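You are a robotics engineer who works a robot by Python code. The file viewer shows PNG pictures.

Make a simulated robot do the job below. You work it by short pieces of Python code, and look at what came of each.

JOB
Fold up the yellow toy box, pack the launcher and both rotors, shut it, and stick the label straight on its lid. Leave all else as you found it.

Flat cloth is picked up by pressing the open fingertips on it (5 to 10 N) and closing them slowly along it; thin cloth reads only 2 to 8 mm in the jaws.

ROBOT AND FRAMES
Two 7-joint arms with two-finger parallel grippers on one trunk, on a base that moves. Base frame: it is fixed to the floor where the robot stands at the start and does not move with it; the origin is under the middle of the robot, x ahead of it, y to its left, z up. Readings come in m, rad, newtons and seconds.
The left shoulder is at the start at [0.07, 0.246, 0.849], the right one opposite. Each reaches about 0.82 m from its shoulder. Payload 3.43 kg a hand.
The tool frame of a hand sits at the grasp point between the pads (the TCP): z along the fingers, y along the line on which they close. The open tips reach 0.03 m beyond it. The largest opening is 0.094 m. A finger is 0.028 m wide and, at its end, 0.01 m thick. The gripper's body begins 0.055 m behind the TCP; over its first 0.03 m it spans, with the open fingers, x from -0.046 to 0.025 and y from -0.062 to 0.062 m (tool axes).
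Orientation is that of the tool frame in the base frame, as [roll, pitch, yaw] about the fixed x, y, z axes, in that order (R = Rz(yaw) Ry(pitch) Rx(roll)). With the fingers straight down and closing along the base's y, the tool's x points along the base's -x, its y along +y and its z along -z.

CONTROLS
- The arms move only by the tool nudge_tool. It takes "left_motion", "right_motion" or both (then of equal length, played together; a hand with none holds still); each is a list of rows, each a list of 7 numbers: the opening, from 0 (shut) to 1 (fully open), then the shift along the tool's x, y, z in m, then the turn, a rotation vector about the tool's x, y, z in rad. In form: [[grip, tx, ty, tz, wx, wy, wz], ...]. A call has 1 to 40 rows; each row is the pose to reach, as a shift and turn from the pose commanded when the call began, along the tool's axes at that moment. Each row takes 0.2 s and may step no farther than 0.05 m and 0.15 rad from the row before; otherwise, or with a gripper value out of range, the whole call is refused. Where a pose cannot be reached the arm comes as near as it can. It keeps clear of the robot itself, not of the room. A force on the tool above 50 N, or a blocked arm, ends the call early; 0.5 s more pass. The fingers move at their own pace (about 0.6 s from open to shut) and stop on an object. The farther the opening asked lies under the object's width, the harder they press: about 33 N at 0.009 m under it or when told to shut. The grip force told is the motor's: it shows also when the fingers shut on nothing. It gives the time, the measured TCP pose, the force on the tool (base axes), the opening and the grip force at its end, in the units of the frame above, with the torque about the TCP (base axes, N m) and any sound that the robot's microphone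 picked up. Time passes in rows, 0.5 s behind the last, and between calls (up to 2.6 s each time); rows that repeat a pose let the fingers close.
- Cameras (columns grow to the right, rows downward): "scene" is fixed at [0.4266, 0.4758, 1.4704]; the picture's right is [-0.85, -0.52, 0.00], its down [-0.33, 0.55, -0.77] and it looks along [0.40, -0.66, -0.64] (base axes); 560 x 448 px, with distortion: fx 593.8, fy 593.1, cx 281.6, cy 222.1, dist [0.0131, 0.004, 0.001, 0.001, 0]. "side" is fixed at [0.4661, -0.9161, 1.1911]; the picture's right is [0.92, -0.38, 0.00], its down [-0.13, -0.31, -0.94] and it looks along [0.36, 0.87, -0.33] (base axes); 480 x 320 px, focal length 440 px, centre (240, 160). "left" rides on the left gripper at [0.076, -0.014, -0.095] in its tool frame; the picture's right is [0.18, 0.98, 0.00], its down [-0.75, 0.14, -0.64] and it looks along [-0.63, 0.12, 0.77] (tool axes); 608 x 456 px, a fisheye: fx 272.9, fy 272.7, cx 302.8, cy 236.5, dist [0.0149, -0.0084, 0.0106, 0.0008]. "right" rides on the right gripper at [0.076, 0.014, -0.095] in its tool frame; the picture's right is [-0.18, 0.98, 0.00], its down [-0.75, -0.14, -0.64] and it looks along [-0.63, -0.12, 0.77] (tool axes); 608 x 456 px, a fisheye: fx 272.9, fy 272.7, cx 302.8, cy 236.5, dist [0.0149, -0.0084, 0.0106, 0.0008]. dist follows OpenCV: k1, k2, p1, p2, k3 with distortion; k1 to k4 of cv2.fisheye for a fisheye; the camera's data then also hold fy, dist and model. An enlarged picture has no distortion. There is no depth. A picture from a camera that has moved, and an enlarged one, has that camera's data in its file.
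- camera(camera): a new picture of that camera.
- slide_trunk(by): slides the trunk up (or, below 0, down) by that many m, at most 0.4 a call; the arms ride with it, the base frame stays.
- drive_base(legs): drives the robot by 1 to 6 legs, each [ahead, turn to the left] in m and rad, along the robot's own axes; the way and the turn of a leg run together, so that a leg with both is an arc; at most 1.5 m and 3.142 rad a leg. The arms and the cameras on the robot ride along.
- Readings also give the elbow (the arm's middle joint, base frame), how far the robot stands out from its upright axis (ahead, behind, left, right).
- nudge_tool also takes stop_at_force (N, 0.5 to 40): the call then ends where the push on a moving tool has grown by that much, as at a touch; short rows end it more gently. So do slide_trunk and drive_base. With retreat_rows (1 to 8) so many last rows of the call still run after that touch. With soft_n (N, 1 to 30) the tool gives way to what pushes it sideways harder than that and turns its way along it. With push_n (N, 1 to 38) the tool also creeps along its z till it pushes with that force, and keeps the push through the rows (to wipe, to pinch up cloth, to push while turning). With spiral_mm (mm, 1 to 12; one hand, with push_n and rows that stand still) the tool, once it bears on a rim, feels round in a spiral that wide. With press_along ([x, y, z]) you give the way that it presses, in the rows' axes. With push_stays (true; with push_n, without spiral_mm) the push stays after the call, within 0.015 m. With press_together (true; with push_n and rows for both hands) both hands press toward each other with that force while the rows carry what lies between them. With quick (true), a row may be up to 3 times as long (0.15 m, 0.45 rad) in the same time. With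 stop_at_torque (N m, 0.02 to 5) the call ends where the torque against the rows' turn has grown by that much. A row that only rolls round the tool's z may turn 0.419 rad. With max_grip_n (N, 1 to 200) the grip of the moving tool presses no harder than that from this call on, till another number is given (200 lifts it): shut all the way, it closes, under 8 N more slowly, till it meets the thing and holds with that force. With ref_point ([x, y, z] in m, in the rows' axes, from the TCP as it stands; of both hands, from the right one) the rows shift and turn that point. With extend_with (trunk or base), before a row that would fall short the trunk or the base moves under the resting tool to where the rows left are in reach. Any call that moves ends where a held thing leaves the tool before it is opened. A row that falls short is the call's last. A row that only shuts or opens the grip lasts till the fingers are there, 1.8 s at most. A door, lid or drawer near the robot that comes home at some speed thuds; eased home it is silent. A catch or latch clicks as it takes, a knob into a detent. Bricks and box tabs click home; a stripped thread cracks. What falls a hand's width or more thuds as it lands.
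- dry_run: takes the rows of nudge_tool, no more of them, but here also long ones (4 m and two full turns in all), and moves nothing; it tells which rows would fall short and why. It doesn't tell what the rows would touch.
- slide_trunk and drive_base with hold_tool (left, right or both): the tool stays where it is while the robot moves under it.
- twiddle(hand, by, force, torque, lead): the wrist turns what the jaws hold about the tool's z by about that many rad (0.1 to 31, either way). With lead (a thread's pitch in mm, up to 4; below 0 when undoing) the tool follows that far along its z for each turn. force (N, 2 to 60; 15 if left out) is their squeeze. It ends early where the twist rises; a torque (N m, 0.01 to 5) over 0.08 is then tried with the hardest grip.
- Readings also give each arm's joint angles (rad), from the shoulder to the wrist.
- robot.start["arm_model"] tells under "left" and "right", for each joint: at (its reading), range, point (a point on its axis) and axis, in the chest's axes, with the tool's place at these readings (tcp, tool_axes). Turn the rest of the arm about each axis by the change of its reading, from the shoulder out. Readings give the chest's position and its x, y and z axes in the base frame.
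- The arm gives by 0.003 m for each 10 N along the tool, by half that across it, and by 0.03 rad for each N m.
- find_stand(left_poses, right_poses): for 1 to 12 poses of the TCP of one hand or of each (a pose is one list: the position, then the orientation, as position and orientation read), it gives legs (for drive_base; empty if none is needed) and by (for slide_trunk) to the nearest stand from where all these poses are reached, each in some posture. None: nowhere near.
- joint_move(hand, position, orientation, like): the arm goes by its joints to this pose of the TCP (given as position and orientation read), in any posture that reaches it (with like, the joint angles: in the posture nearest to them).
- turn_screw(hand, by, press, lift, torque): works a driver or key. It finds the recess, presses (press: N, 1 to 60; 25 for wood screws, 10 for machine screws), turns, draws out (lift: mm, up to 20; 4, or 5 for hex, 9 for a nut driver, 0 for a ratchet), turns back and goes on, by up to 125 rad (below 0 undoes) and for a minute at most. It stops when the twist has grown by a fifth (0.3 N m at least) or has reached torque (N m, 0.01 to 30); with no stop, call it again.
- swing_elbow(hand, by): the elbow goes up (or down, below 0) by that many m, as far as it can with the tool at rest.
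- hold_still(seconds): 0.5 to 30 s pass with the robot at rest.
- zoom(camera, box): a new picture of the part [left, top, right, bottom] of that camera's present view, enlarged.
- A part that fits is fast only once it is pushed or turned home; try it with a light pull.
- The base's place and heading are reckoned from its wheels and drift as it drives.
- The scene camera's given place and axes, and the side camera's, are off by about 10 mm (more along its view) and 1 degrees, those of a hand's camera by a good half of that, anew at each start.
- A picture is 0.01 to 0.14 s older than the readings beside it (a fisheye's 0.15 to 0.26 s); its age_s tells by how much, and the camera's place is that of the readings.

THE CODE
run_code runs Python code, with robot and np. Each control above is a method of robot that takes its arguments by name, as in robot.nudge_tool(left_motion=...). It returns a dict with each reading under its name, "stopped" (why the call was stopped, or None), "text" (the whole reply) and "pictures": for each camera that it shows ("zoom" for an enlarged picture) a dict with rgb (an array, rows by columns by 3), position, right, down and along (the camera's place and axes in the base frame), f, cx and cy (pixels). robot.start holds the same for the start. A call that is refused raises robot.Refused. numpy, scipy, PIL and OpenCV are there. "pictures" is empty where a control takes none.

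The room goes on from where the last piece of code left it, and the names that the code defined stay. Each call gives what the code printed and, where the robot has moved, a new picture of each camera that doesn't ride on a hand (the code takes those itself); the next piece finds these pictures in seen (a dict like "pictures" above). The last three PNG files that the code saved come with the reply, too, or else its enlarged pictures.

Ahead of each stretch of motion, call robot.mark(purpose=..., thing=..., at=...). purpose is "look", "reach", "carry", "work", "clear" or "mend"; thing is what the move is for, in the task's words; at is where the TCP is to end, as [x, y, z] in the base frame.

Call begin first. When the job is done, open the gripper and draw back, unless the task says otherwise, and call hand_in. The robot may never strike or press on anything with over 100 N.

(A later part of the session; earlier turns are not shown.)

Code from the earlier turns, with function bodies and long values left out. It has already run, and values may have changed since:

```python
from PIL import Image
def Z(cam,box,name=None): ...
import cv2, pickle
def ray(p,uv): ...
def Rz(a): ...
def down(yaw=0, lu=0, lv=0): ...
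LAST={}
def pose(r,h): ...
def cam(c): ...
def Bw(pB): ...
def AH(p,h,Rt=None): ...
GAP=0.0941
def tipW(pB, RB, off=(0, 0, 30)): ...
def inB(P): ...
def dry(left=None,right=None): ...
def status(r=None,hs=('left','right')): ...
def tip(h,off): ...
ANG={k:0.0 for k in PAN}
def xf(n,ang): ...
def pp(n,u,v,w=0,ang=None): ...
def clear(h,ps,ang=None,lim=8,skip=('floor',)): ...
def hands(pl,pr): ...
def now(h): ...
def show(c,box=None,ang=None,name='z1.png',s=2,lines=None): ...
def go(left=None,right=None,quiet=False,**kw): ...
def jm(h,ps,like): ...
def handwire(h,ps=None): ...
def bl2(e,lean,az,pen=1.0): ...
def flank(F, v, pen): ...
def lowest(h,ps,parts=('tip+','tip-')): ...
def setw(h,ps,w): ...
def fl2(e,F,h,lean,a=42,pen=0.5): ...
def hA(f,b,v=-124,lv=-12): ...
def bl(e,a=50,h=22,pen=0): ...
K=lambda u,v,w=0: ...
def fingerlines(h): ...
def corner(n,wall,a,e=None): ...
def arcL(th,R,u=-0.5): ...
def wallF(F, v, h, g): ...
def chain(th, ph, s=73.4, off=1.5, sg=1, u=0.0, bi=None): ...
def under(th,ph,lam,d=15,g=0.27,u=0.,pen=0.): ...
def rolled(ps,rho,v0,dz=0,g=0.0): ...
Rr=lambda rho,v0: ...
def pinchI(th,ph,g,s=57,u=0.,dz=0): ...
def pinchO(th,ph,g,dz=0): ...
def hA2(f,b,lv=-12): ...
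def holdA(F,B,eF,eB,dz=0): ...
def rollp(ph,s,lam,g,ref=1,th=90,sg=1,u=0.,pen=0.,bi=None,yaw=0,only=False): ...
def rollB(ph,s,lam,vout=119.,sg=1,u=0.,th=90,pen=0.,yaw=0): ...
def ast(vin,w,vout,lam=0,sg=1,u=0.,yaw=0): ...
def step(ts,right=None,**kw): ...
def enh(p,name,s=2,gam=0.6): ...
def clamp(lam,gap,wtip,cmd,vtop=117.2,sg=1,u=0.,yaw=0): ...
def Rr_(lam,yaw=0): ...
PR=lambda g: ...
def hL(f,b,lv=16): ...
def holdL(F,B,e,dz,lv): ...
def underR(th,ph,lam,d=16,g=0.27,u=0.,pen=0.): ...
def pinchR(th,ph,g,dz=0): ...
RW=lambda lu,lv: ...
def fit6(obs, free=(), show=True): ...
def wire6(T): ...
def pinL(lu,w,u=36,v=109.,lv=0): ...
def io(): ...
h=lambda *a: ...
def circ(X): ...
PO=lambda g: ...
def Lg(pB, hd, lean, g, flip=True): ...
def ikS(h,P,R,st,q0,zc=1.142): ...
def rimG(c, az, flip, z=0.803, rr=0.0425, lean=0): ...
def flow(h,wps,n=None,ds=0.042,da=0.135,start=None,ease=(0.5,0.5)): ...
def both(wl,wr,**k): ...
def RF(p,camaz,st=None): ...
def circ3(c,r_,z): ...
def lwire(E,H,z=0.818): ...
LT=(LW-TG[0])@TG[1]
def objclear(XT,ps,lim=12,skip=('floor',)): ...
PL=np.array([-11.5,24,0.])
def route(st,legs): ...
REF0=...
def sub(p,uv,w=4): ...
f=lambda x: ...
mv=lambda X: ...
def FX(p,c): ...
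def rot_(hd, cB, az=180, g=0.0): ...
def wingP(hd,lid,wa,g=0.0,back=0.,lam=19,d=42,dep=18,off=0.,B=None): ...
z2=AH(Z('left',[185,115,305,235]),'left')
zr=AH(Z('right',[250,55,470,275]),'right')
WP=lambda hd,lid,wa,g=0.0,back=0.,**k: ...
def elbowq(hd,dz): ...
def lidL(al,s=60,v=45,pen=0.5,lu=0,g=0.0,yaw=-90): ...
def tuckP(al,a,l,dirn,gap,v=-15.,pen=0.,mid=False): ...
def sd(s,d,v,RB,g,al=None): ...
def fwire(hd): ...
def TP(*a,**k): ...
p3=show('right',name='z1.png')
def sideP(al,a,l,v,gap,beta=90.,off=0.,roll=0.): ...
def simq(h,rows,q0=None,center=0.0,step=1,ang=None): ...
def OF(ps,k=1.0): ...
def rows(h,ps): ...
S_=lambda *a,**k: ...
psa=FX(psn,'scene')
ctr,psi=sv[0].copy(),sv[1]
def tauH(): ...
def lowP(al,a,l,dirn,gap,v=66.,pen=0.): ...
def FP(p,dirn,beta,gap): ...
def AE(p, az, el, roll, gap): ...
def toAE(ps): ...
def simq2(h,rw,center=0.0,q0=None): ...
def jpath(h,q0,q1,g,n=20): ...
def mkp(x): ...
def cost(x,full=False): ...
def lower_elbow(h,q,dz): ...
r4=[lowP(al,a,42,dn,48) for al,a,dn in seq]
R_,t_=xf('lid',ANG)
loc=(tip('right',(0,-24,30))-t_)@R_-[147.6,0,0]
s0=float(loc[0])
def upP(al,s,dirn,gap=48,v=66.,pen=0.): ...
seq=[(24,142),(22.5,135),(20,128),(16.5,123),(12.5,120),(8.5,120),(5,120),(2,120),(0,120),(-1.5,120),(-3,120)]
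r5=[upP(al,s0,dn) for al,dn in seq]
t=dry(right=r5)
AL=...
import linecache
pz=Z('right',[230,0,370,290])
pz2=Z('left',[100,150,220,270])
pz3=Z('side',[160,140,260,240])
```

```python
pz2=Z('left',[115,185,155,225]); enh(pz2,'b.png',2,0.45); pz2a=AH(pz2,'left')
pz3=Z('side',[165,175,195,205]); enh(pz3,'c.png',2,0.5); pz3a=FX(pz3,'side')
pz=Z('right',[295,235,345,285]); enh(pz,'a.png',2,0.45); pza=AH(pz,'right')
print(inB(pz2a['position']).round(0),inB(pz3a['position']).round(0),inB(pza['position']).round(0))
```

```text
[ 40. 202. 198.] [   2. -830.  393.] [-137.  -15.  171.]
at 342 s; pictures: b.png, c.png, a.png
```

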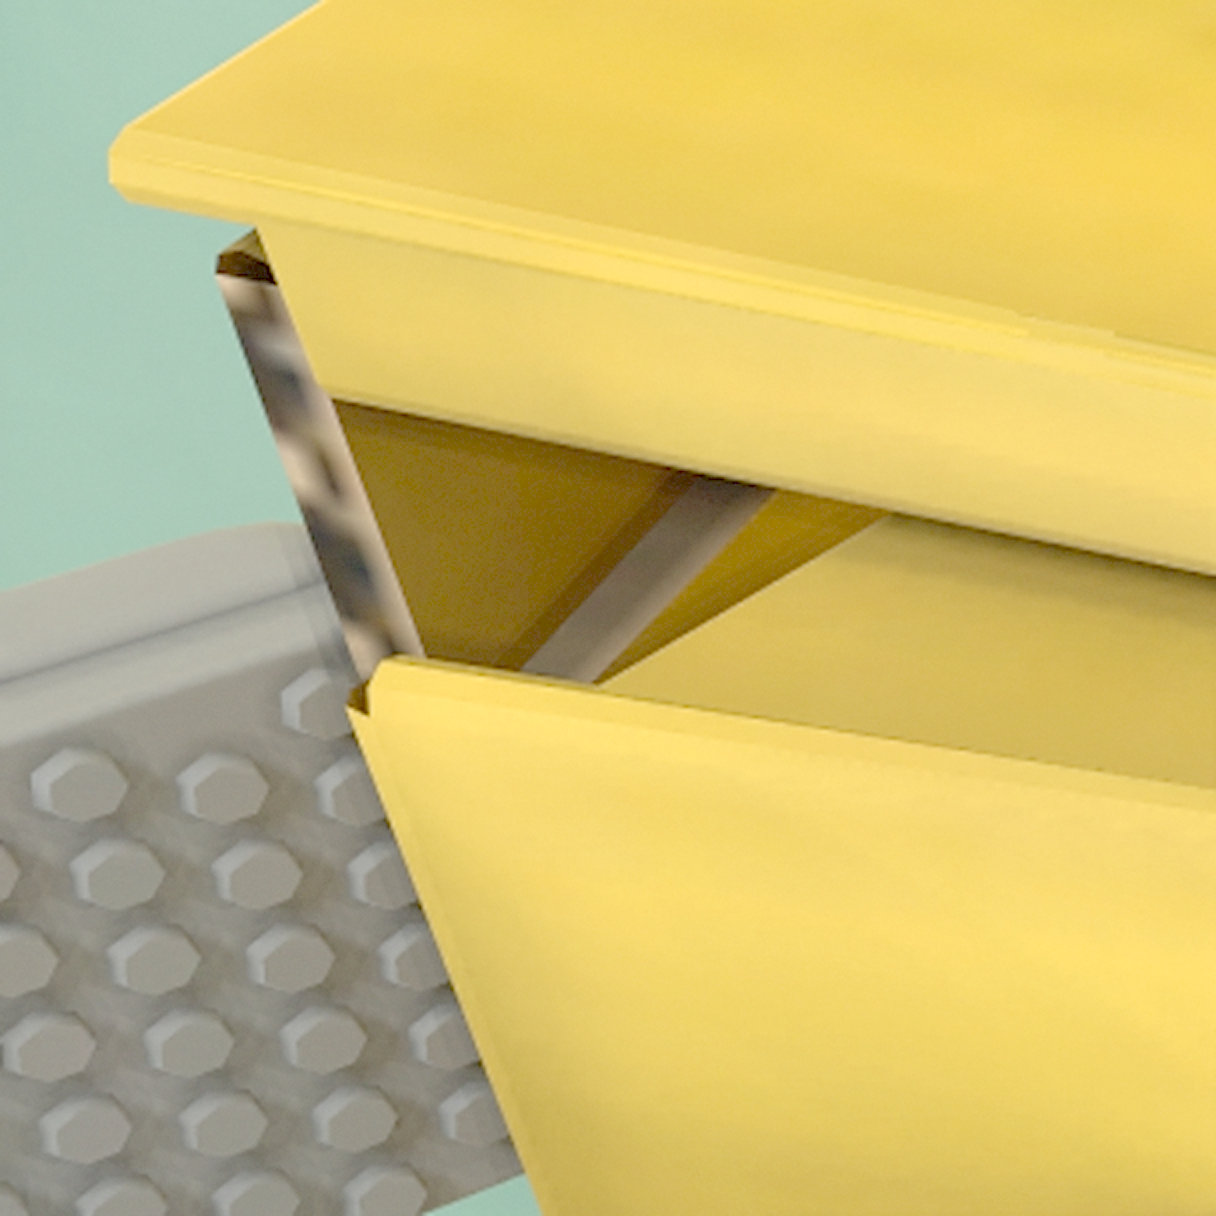

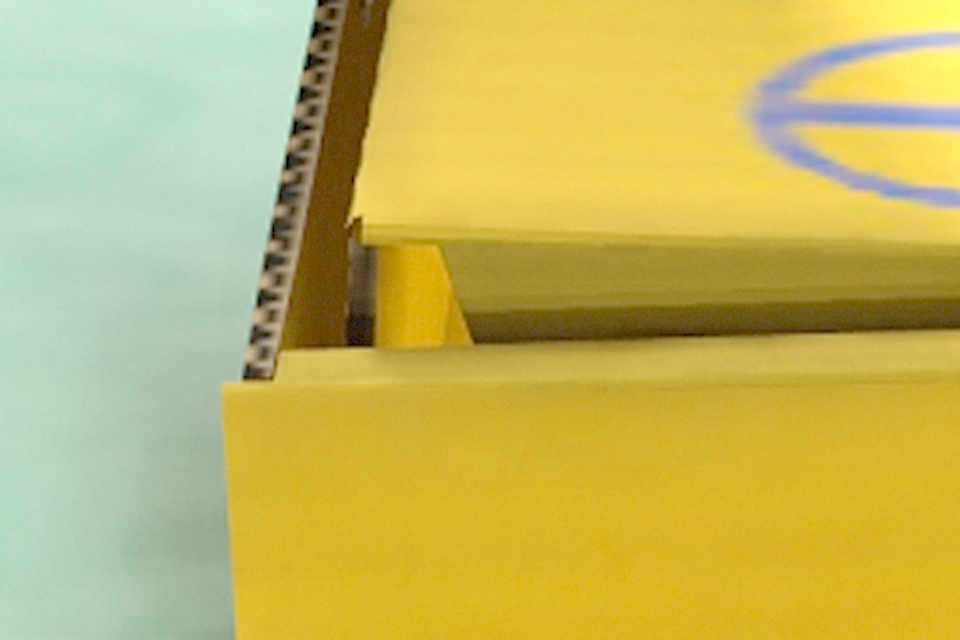

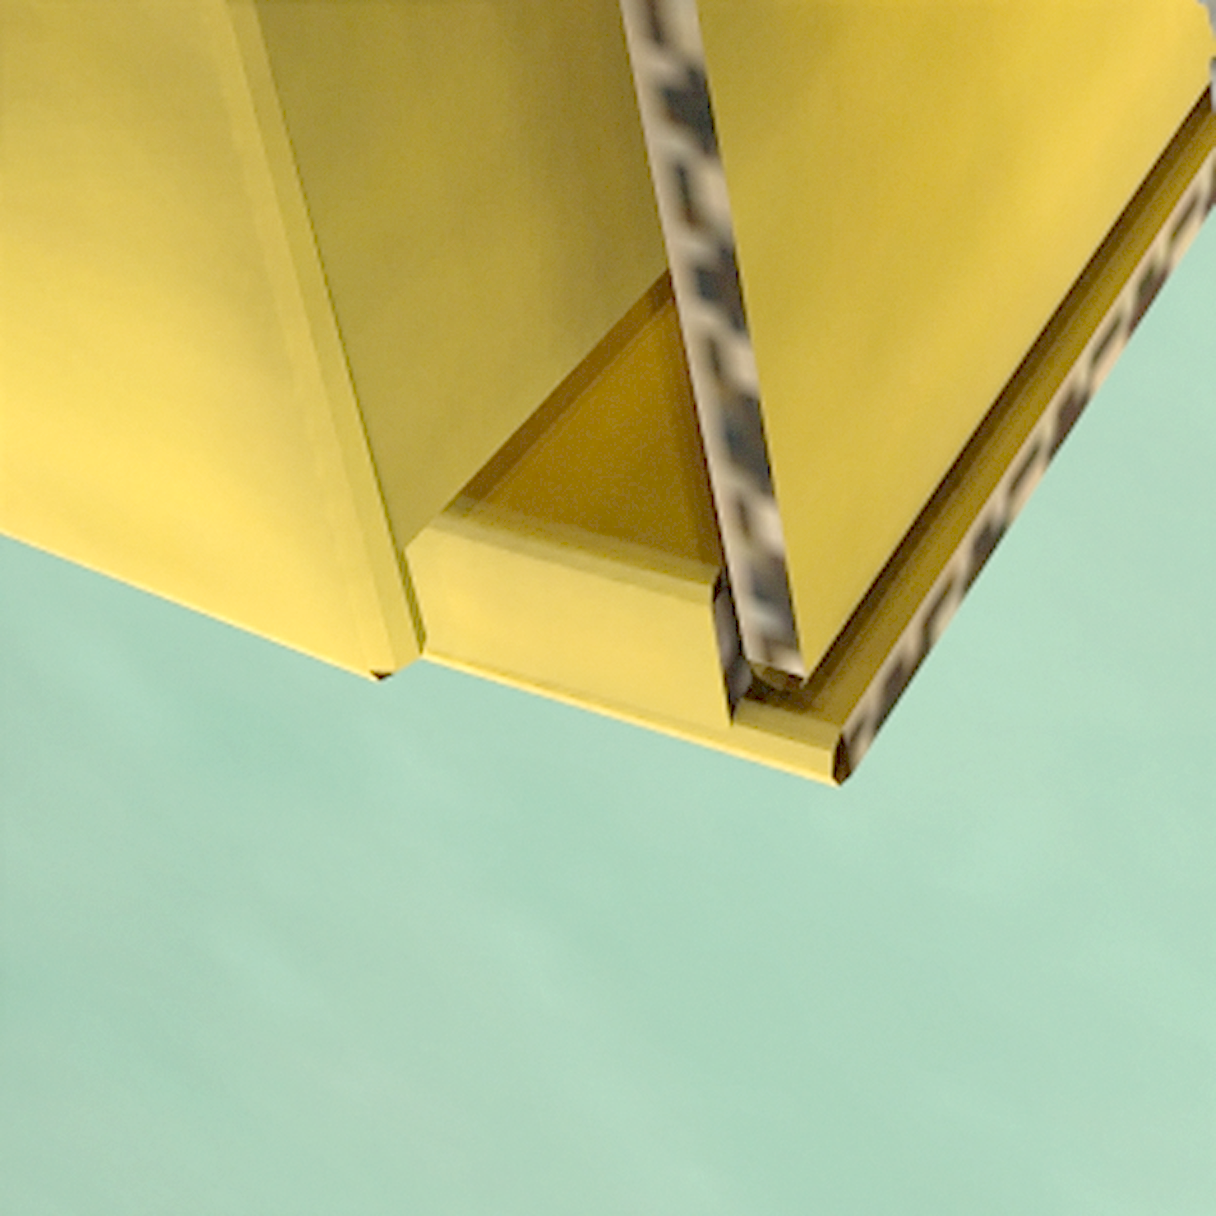

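```python
def onv(p,px,v_):
    o=inB(p['position']); d=ray(p,[(px[0]/2,px[1]/2)])[0]@Rz(psi); return (o+d*(v_-o[1])/d[1]).round(1)
def onw(p,px,w_):
    o=inB(p['position']); d=ray(p,[(px[0]/2,px[1]/2)])[0]@Rz(psi); return (o+d*(w_-o[2])/d[2]).round(1)
def line(p,a,b,v0,v1):
    A,B_=onv(p,a,v0),onv(p,b,v1); return A,B_,round(float(np.degrees(np.arctan2(B_[0]-A[0],A[2]-B_[2]))),1)
print('left outer',line(pz2a,(522,668),(700,476),94.5,94.0)); print('left inner',line(pz2a,(600,682),(778,490),94.5,94.0))
print('right outer',line(pza,(405,548),(668,272),95,94.0)); print('front wall edge',line(pza,(808,684),(1208,85),108.7,108.7)); print('side wall edge',line(pza,(848,780),(1215,210),115,115))
print('left: wall top inner',onw(pz2a,(275,282),73),onw(pz2a,(425,658),73),'outer',onw(pz2a,(216,274),73),'lid corner',onv(pz2a,(372,690),100.5))
print('right: wall top inner',onw(pza,(748,660),73),onw(pza,(622,0),73),'lid corner',onv(pza,(385,675),100.5))
print('side: wall',onv(pz3a,(245,378),-108.7),onv(pz3a,(273,378),-108.7),'tuck',onv(pz3a,(348,245),-95),onv(pz3a,(348,343),-95),onv(pz3a,(376,343),-95),'lid',onv(pz3a,(362,218),-100.5), 'wall top', onv(pz3a,(280,350),-104),onv(pz3a,(223,384),-115))
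```

```text
left outer (array([-66.5,  94.5,  74.3]), array([-68.3,  94. ,  61.2]), -7.8)
left inner (array([-63.9,  94.5,  74.2]), array([-65.6,  94. ,  61.1]), -7.4)
right outer (array([-62. ,  95. ,  80.6]), array([-64.8,  94. ,  65.4]), -10.4)
front wall edge (array([-71. , 108.7,  70.3]), array([-71.5, 108.7,  32.9]), -0.8)
side wall edge (array([-71.4, 115. ,  69.2]), array([-71.7, 115. ,  33.7]), -0.5)
left: wall top inner [-71.5 107.8  73. ] [-71.  93.  73.] outer [-73.4 107.7  73. ] lid corner [-63.7 100.5  83.7]
right: wall top inner [-70.4 105.   73. ] [-70.1  74.3  73. ] lid corner [-60.9 100.5  82. ]
side: wall [ -75.9 -108.7   74. ] [ -73.6 -108.7   74. ] tuck [-68.1 -95.   80. ] [-68.6 -95.   71. ] [-66.2 -95.   70.9] lid [ -66.3 -100.5   84.7] wall top [ -73.4 -104.    74.4] [ -77.1 -115.    76.3]
at 342 s; pictures: none, as the robot has not moved
```

```python
print('scene ring pts',[onw(psa,p_,23) for p_ in((165,704),(215,716),(250,731),(280,748))])
# rebuild the camera of the earlier right-hand picture (flap at 104 deg, lid 42 deg)
pc=AH(cam('right'),'right'); Pn,Rn=pose(LAST,'right')
def movecam(P,R):
    q=dict(pc); M=R@Rn.T; q['position']=P+M@(pc['position']-Pn)
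    for k in('right','down','along'): q[k]=M@pc[k]
    return q
q1=movecam(Bw((-51.4,69.6,167)),Rz(psi)@down(90,-44,0))
print('wall top',[onw(q1,p_,73) for p_ in((858,10),(864,200),(862,330))],'notch',onw(q1,(878,112),61))
print('red ring outer',[onw(q1,p_,22) for p_ in((831,0),(826,30),(808,62),(783,79))])
print('handle edges',[onw(q1,p_,16) for p_ in((783,140),(866,85),(790,200),(868,152),(876,112))])
q2=movecam(Bw((-86.8-3.4,-12.3-2.9,130.1)),Rz(psi)@down(90,-56,0))
print('first pic ring',[onw(q2,p_,22) for p_ in((695,90),(660,103),(640,135),(637,180),(655,235),(690,272),(722,287))],'hub',onw(q2,(698,192),22))
print('wall top',[onw(q2,p_,73) for p_ in((697,25),(722,240),(738,450))])
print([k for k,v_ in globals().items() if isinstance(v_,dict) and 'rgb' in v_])
```

```text
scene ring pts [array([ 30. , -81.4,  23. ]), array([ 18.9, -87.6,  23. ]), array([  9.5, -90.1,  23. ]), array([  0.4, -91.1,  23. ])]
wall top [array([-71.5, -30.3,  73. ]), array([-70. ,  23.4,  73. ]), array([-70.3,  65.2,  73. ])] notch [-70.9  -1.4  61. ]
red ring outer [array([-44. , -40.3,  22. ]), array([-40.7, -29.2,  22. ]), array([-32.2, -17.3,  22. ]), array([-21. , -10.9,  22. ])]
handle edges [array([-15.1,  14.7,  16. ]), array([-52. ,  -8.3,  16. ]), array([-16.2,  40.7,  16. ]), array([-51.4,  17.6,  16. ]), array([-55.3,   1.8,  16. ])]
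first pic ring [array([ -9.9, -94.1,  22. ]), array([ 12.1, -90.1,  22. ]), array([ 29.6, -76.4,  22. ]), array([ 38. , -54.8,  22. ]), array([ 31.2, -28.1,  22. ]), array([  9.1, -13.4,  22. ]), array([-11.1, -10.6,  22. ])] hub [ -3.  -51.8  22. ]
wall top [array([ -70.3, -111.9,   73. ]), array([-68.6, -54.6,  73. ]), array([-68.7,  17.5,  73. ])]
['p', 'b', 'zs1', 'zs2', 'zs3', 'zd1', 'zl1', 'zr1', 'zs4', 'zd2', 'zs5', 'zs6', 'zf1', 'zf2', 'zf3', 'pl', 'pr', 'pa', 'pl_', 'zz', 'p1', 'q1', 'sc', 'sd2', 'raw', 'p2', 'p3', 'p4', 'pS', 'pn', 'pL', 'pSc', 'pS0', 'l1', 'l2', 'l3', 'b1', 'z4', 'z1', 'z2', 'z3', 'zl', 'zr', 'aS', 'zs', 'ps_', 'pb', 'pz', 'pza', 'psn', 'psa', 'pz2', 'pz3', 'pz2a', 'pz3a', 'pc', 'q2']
at 342 s; pictures: none, as the robot has not moved
```

```python
names=['p1','p2','p3','p4','z1','z2','z3','z4','zl','zr','aS','zs','l1','l2','l3','b1','pL','pSc','pS0','pn']
ims=[]
for n in names:
    im=cv2.resize(globals()[n]['rgb'],(304,228)); im=((im/255.)**0.7*255).astype(np.uint8); cv2.putText(im,n,(4,18),0,0.7,(255,255,255),2); ims.append(im)
Image.fromarray(np.vstack([np.hstack(ims[i:i+5]) for i in range(0,20,5)])).save('a.png')
enh(REF0['left'],'b.png',2)
```

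```text
at 342 s; pictures: a.png, b.png
```

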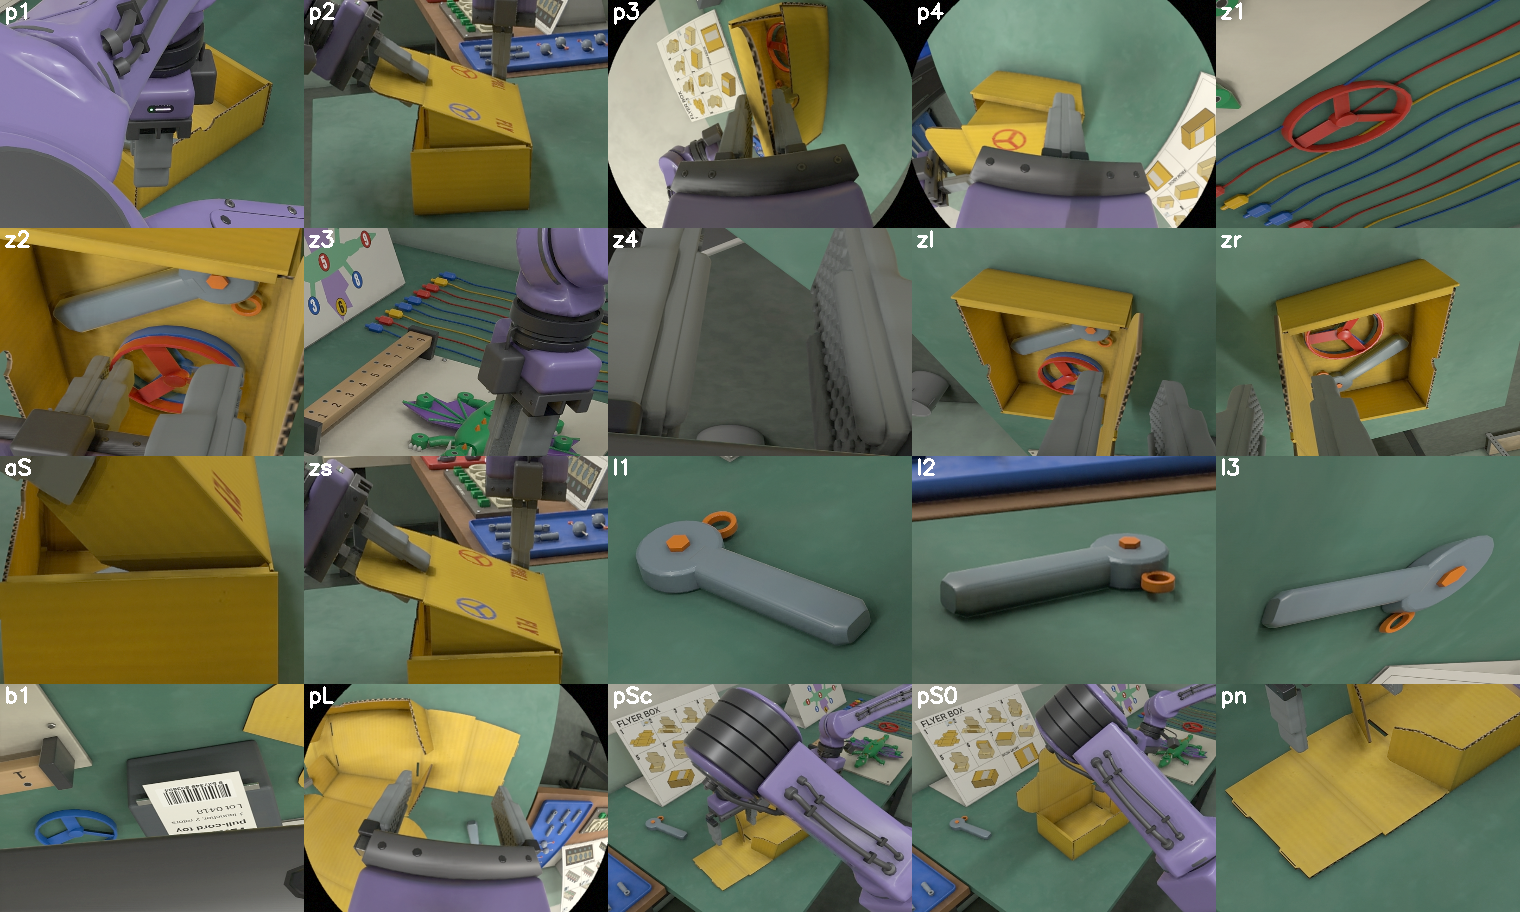

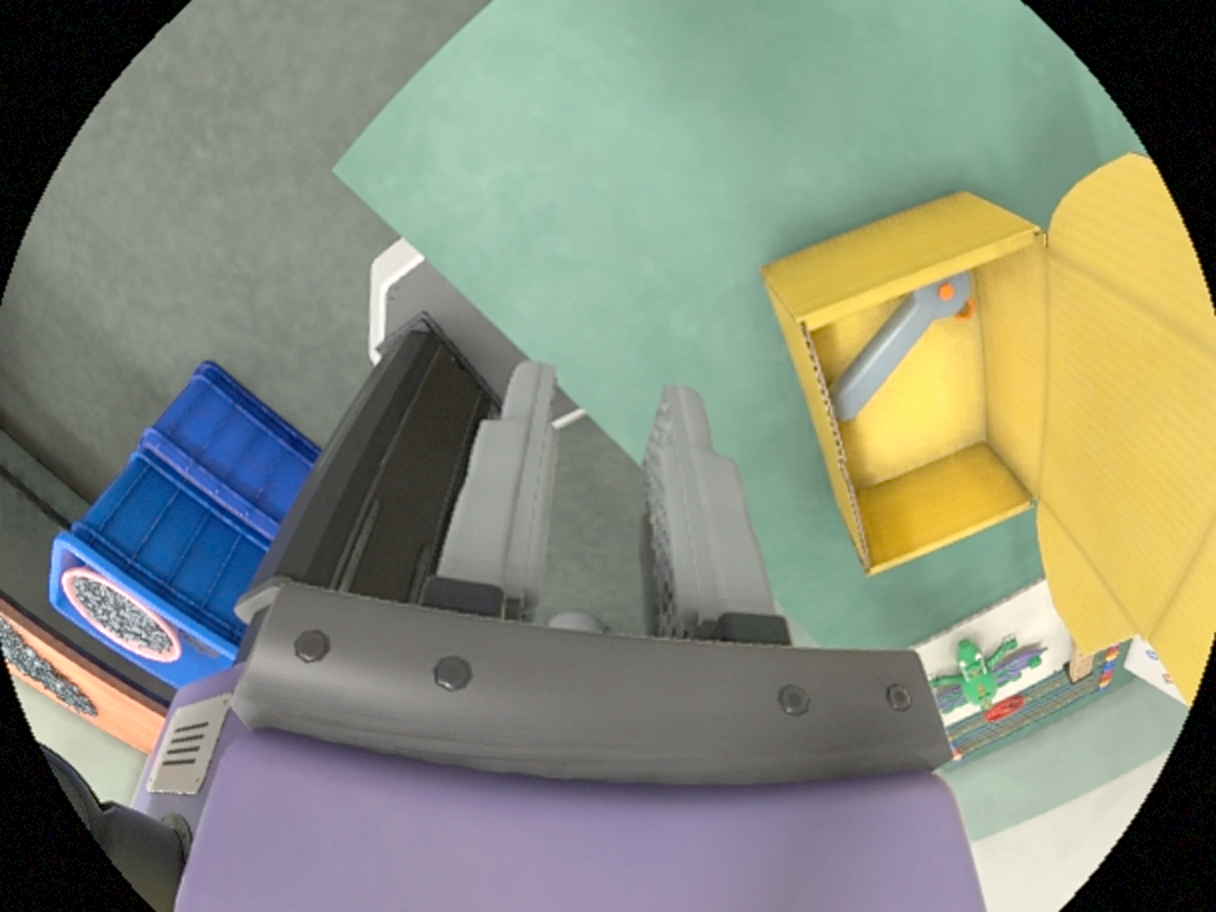

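```python
enh(zr,'a.png',2); enh(z2,'b.png',2)
im=cv2.resize(p3['rgb'][120:240,300:420],None,fx=8,fy=8,interpolation=cv2.INTER_CUBIC).astype(float)/255; Image.fromarray((np.clip(im/np.percentile(im,99.5),0,1)**0.6*255).astype(np.uint8)).save('c.png')
print(zr['rgb'].shape,z2['rgb'].shape,inB(zr['position']),inB(z2['position']),inB(p3['position']))
```

```text
(608, 608, 3) (608, 608, 3) [  28.7766 -252.771   301.8696] [ 49.1321 262.793  302.5563] [-176.5611 -100.1811  169.1404]
at 342 s; pictures: a.png, b.png, c.png
```

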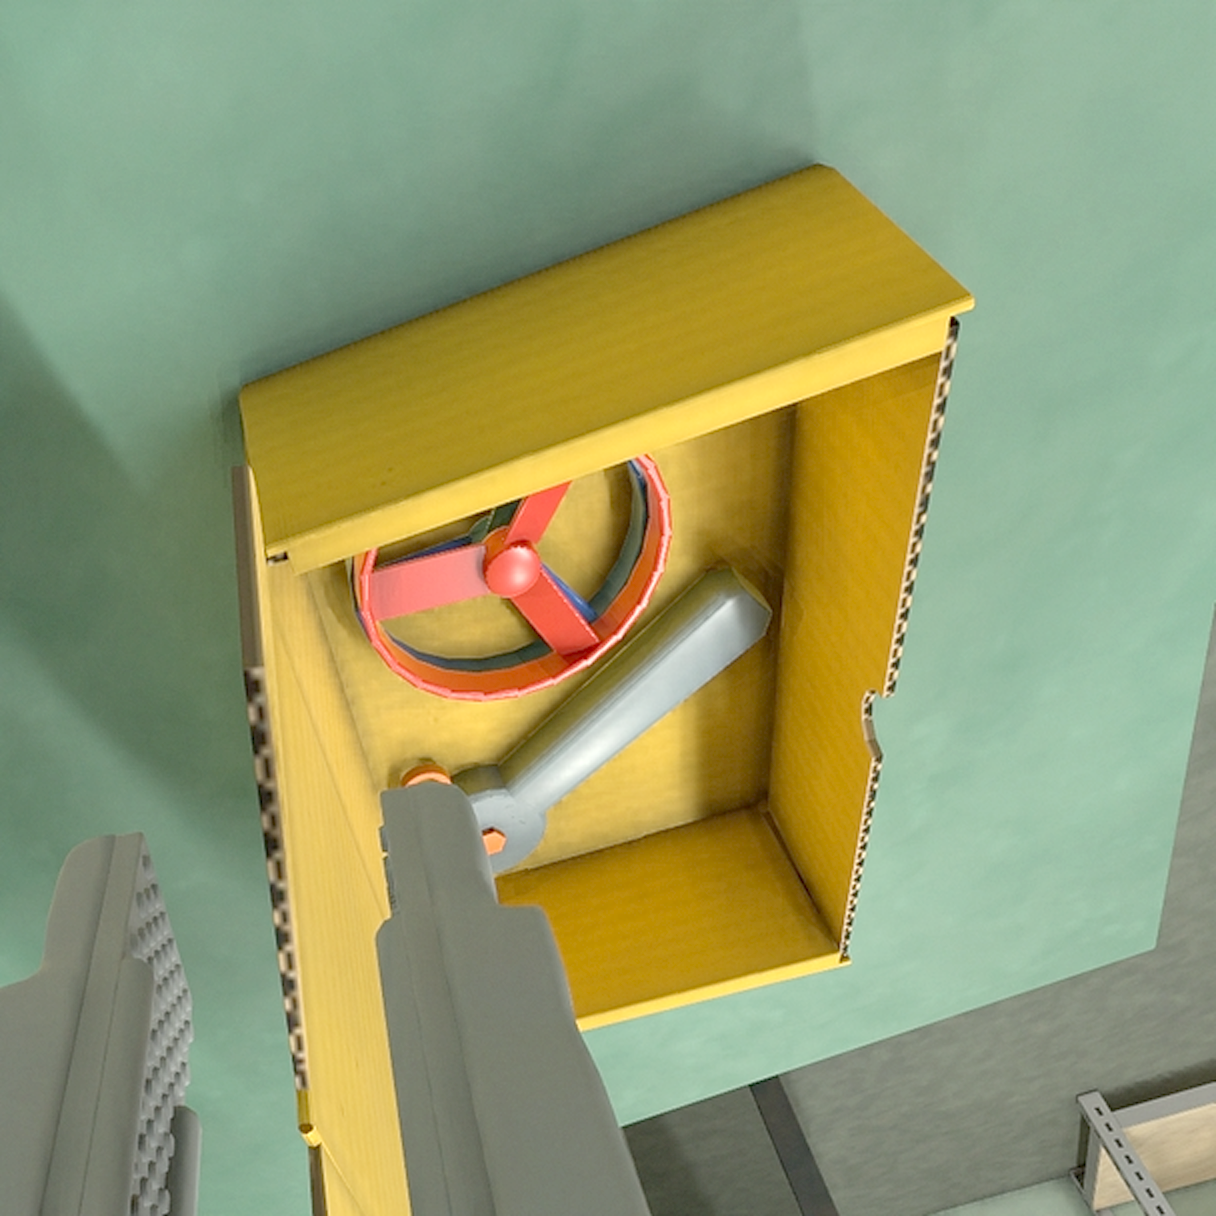

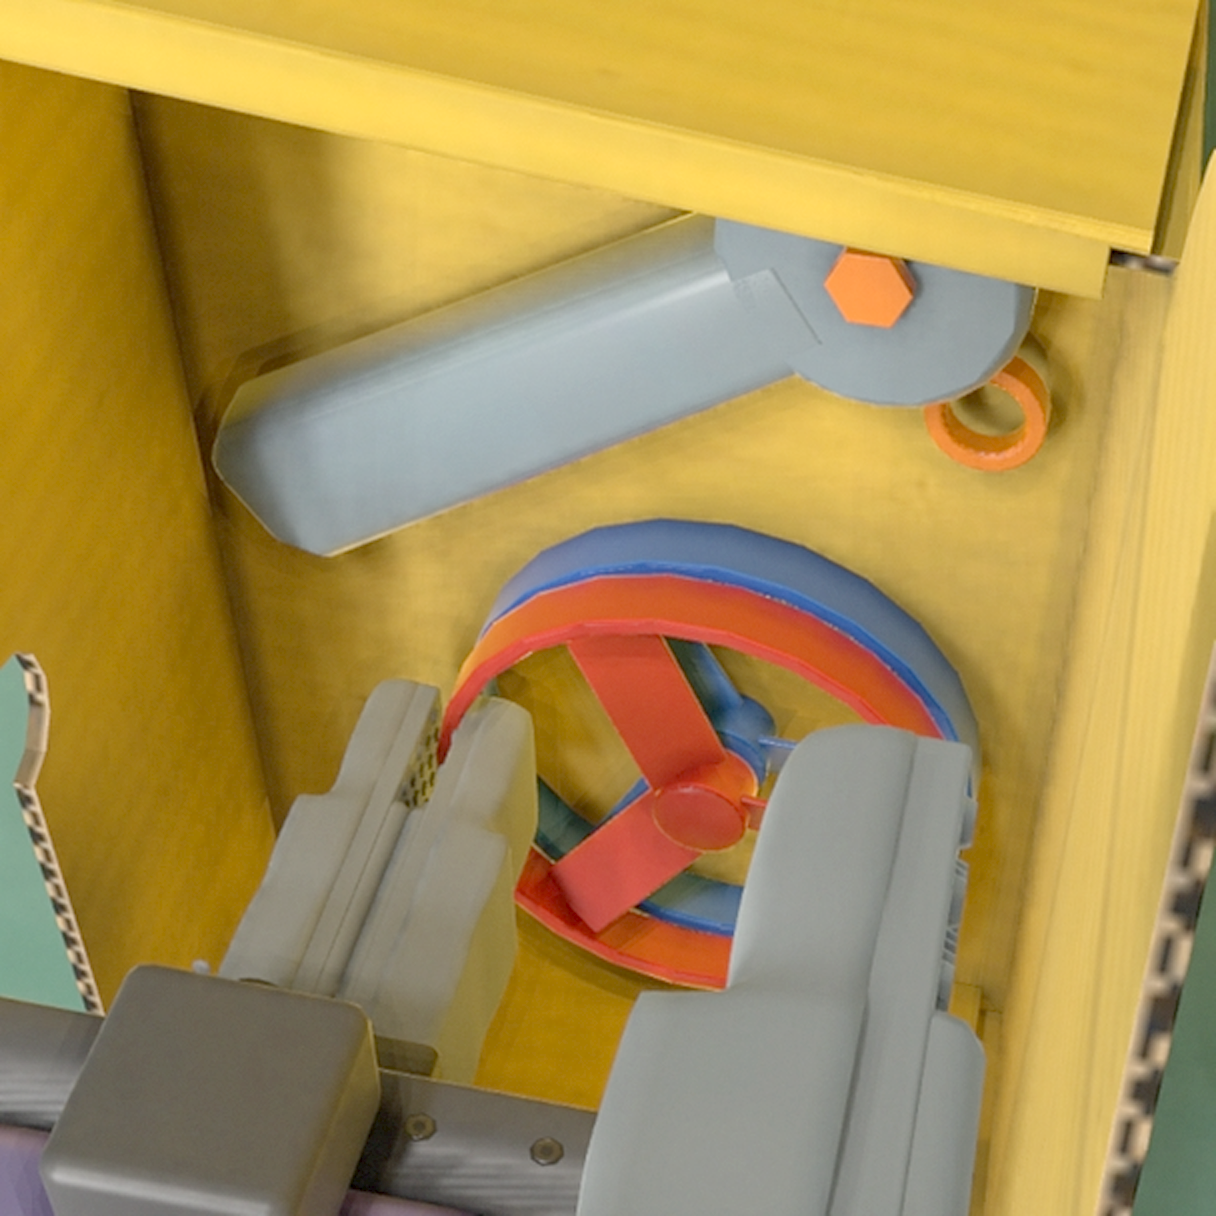

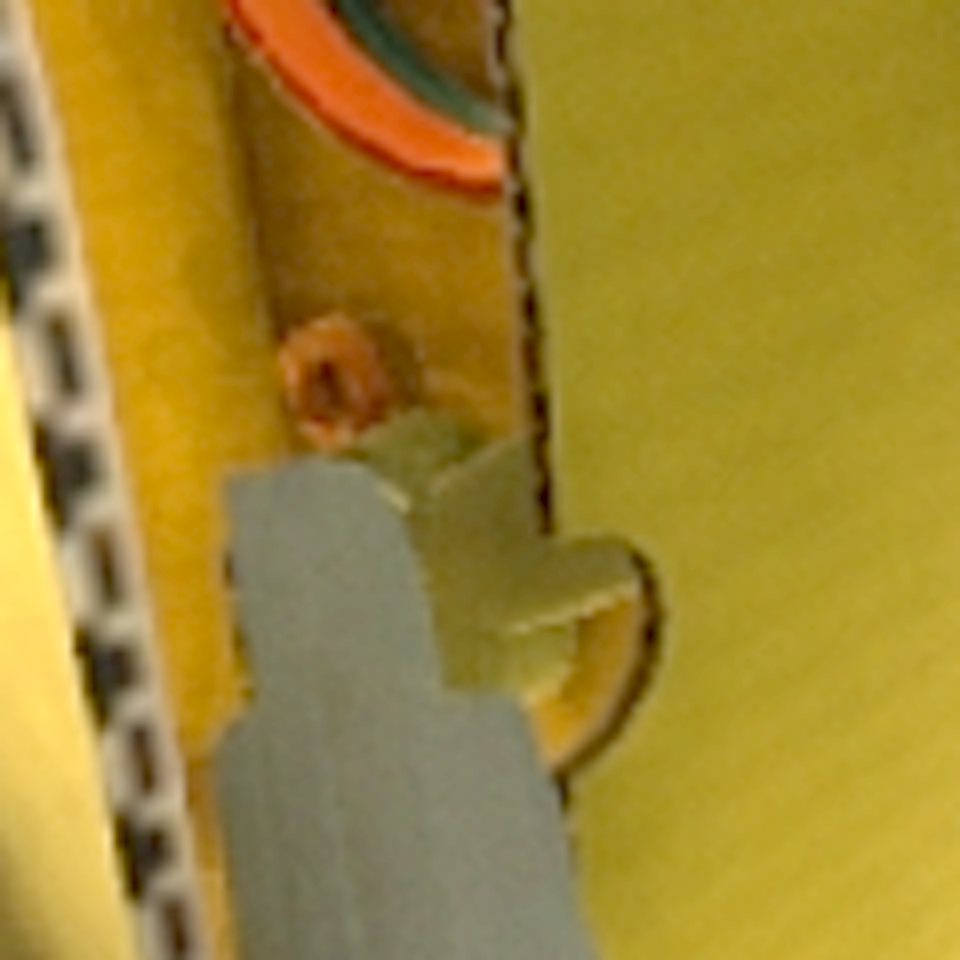

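```python
print('z2 ring',onw(z2,(987,418),11),'hex',onw(z2,(870,288),22),'handle corner',onw(z2,(213,455),12),onw(z2,(213,455),16),'other',onw(z2,(325,555),16))
print('z2 front crease',onw(z2,(133,100),0),onw(z2,(200,440),0),onw(z2,(272,820),0),'back crease',onw(z2,(1118,400),0),onw(z2,(1010,950),0))
print('zr handle corner',onw(zr,(772,612),12),'front crease',onw(zr,(795,410),0),onw(zr,(767,800),0),'back',onw(zr,(330,640),0),onw(zr,(378,780),0),'ring',onw(zr,(428,775),11),'red hub',onw(zr,(512,570),26))
c8=lambda x,y:(2*(300+(x+0.5)/8-0.5)+0.5,2*(120+(y+0.5)/8-0.5)+0.5)
print('p3 ring',onw(p3,c8(326,378),11),'back crease',onw(p3,c8(235,70),0),onw(p3,c8(272,300),0),'wall top',onw(p3,c8(505,100),73),onw(p3,c8(540,480),73))
print('p3 head edge',onw(p3,c8(575,640),0),onw(p3,c8(420,412),0),'junction',onw(p3,c8(435,492),18),onw(p3,c8(510,632),18))
```

```text
z2 ring [29.3 39.5 11. ] hex [12.5 64.2 22. ] handle corner [-85.6   3.3  12. ] [-83.8   6.9  16. ] other [-68.9  -8.2  16. ]
z2 front crease [-93.2  52.1   0. ] [-92.8  -4.9   0. ] [-92.8 -91.3   0. ] back crease [47.2 39.2  0. ] [ 46.1 -86.3   0. ]
zr handle corner [-84.8  -1.2  12. ] front crease [-91.8 -56.4   0. ] [-92.7  96.6   0. ] back [ 46.1 -32.4   0. ] [44.6 29.8  0. ] ring [27.3 23.9 11. ] red hub [ -8.1 -54.7  26. ]
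p3 ring [32.9 29.  11. ] back crease [58.4 -6.4  0. ] [57.8 28.6  0. ] wall top [-73.  -50.3  73. ] [-73.5 -21.   73. ]
p3 head edge [-0.3 61.6  0. ] [27.5 36.9  0. ] junction [ 4.4 33.  18. ] [-7.5 48.3 18. ]
at 342 s; pictures: none, as the robot has not moved
```

```python
pz=Z('right',[260,30,340,110]); pza=AH(pz,'right'); enh(pz,'a.png',2,0.5)
pz2=Z('left',[300,150,380,260]); pz2a=AH(pz2,'left'); enh(pz2,'b.png',2,0.5)
status()
```

```text
l tcp [ 51.3 118.  105.6] err [0. 0. 0.] 0.0 F [-1.  -0.5  5.3] T [-0.07  0.02 -0.04] gap 0.0 26.0 q [ 1.8  0.4  1.1  1.2 -0.7 -1.6 -0.5]
 r tcp [-77.8  68.   96. ] err [0. 0. 0.] 0.0 F [-0.6 -1.5  3.5] T [ 0.  -0.1  0. ] gap 0.0482 1.0 q [ 1.7  0.   1.2  1.7 -1.5 -1.6  0.8]
at 342 s; pictures: a.png, b.png
```

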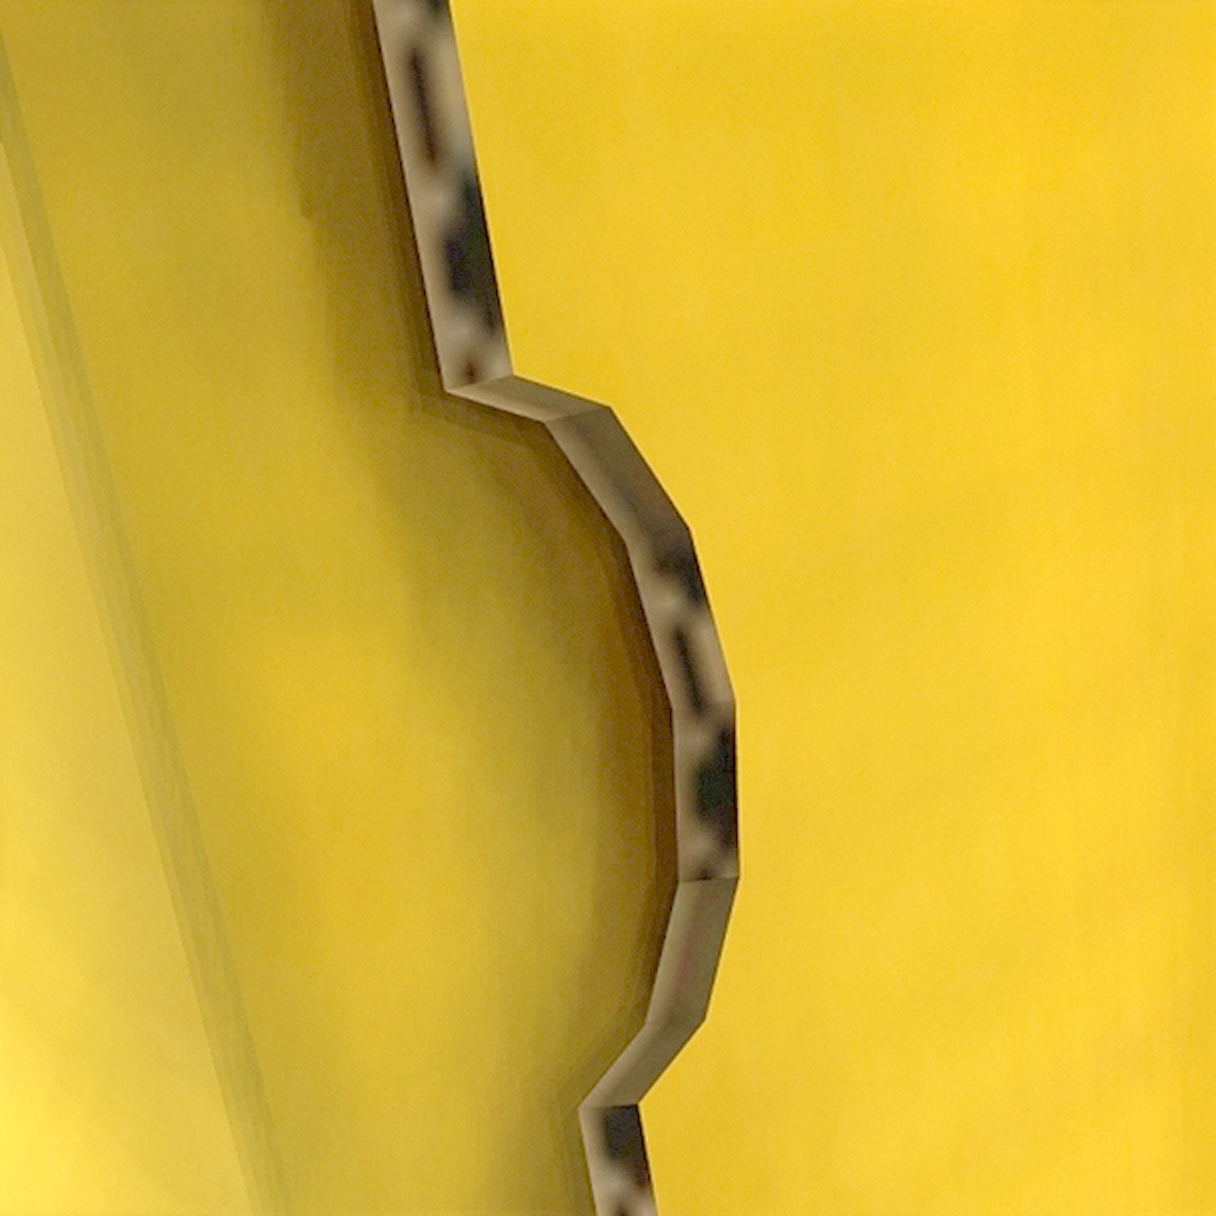

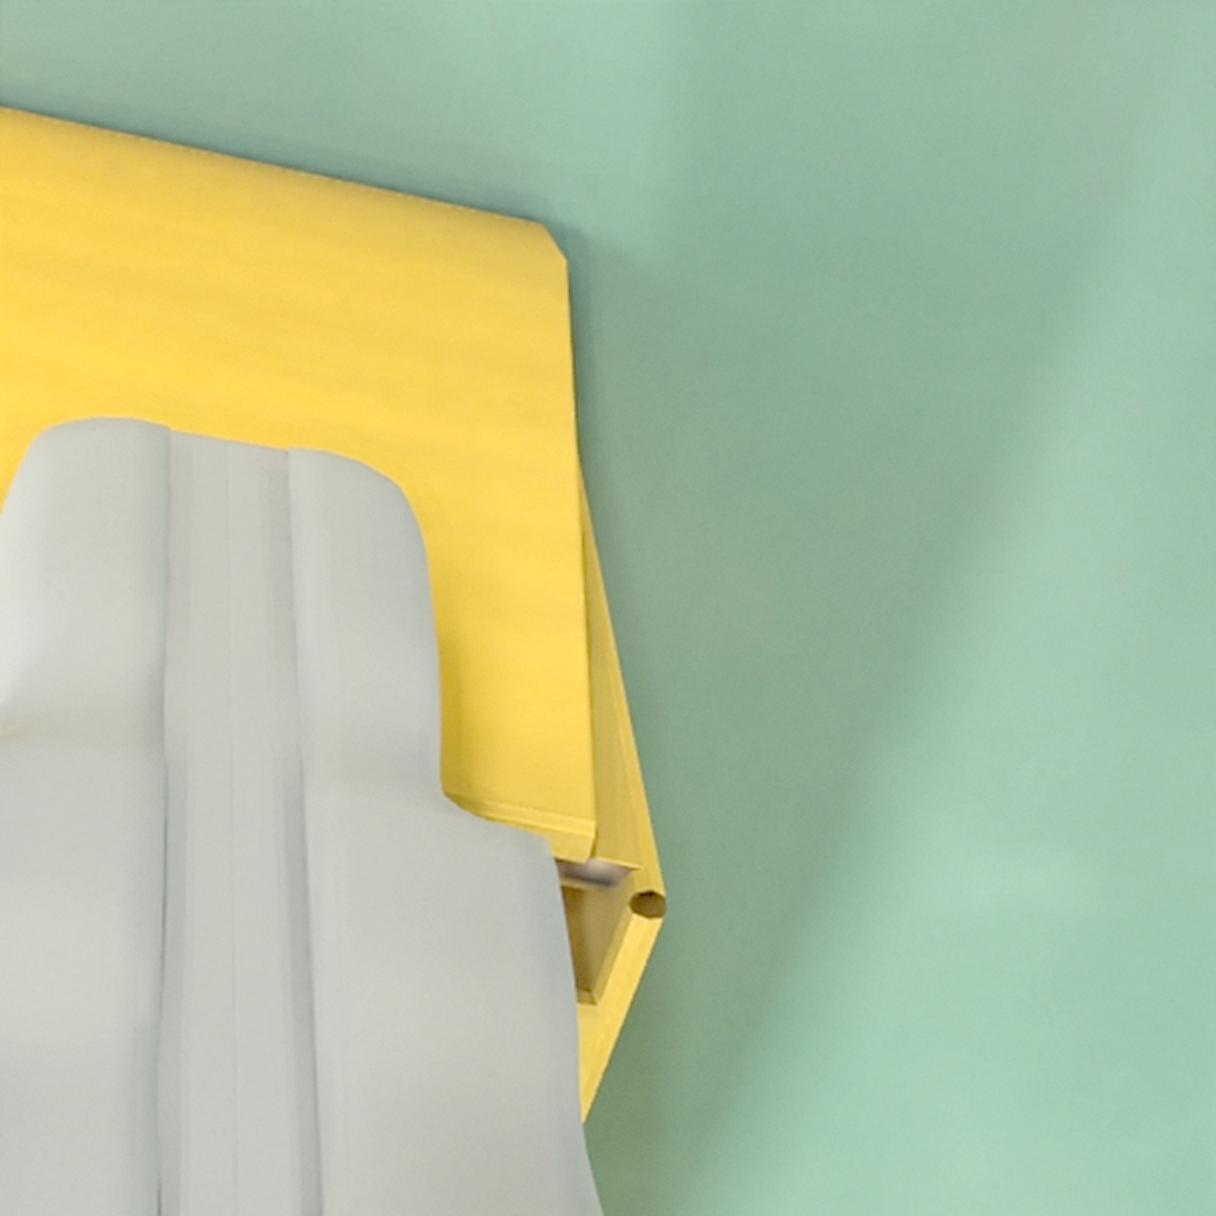

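```python
def onu(p,px,u_):
    o=inB(p['position']); d=ray(p,[(px[0]/2,px[1]/2)])[0]@Rz(psi); return (o+d*(u_-o[0])/d[0]).round(1)
A=onw(pza,(513,376),73); print(A,onw(pza,(638,1104),73),onw(pza,(445,390),73))
for px in((513,376),(611,406),(691,529),(736,702),(739,877),(706,1018),(638,1104)): print(onu(pza,px,A[0]))
print('lid edge',onw(pza,(20,100),82.5),onw(pza,(280,1200),82.5))
print('left: hinge',onv(pz2a,(648,903),108.7),onv(pz2a,(665,900),108.7),'side wall rear top',onv(pz2a,(596,825),115),'bottom',onv(pz2a,(567,262),115))
print(tip('left',(0,0,30)),tip('left',(0,10,30)),tip('left',(0,-10,30)))
```

```text
[-72.6 -14.   73. ] [-72.7   8.1  73. ] [-69.8 -14.1  73. ]
[-72.6 -14.   73. ]
[-72.6 -12.5  67.2]
[-72.6  -8.5  63. ]
[-72.6  -2.9  61.5]
[-72.6   2.6  63.1]
[-72.6   6.6  67.1]
[-72.6   8.1  72.9]
lid edge [-62.7 -23.3  82.5] [-62.1   8.3  82.5]
left: hinge [ 73.5 108.7  74. ] [ 74.5 108.7  73.4] side wall rear top [ 68.7 115.   76.6] bottom [ 68.7 115.   10.7]
[ 48.9335 117.5671  75.6932] [ 58.9034 117.5775  74.9181] [ 38.9636 117.5566  76.4683]
at 342 s; pictures: none, as the robot has not moved
```

```python
AL=4.0; ANG['B']=89.5; ANG['lid']=180-ANG['B']-AL; ANG['tuck']=89; ANG['F']=91
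Lp=lambda u,v_,w,lu=0:(*tipW((u,v_,w),RW(lu,0)),0.0)
wl=[Lp(54,117,88,4)+(0.015,),Lp(78,100,92,2)+(0.03,),Lp(92,74,80,0)+(0.03,),Lp(91,68,57,0)+(0.02,)]
l1_=flow('left',wl); l2_=[Lp(u,68,57) for u in (86,80,74,69,65,62)]
print([clear('left',r_,lim=8) for r_ in l1_]); print([hands(r_,now('right')) for r_ in l1_+l2_])
t=dry(left=l1_+l2_)
if 'every row' in t:
    robot.mark(purpose="mend",thing="yellow toy box: ease the launcher back from under the tuck flap",at=l2_[-1][0].tolist())
    r=go(left=l1_+l2_)
    pz3=Z('side',[150,140,270,240]); enh(pz3,'c.png',2,0.6); pz3a=FX(pz3,'side'); pa=show('right',name='a.png',lines=[]); pl_=show('left',name='b.png',lines=[])
```

```text
[{'tip+:lid': 7.4, 'tip-:lid': 7.5, 'tip+:bL': 7.8}, {}, {}, {}, {'tip-:B': 7.0}, {'tip-:B': 5.6, 'fin-:B': 6.2, 'tip-:lid': 7.0, 'fin-:lid': 5.1}]
[58.6, 68.3, 85.7, 93.8, 87.3, 82.0, 77.4, 72.1, 66.8, 62.5, 59.1, 56.5]
DRY 12 every row is in reach
 >> None | stops so far: 1, the hardest at 54 N
 l tcp [62.8 70.2 85.4] err [ 0.8  2.2 -1.6] 0.014 F [14.7 -0.2 -0.5] T [-0.04 -0.29  0.05] gap 0.0 25.3 q [ 1.8  0.2  1.1  1.1 -0.8 -1.5 -0.4]
 r tcp [-82.4  70.2  95.9] err [-4.5  2.1 -0.1] 0.026 F [-14.1   0.2   2.7] T [-0.01  0.36  0.07] gap 0.0497 5.4 q [ 1.7  0.   1.2  1.7 -1.5 -1.6  0.8]
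at 345 s; pictures: scene, side, c.png, a.png, b.png
```

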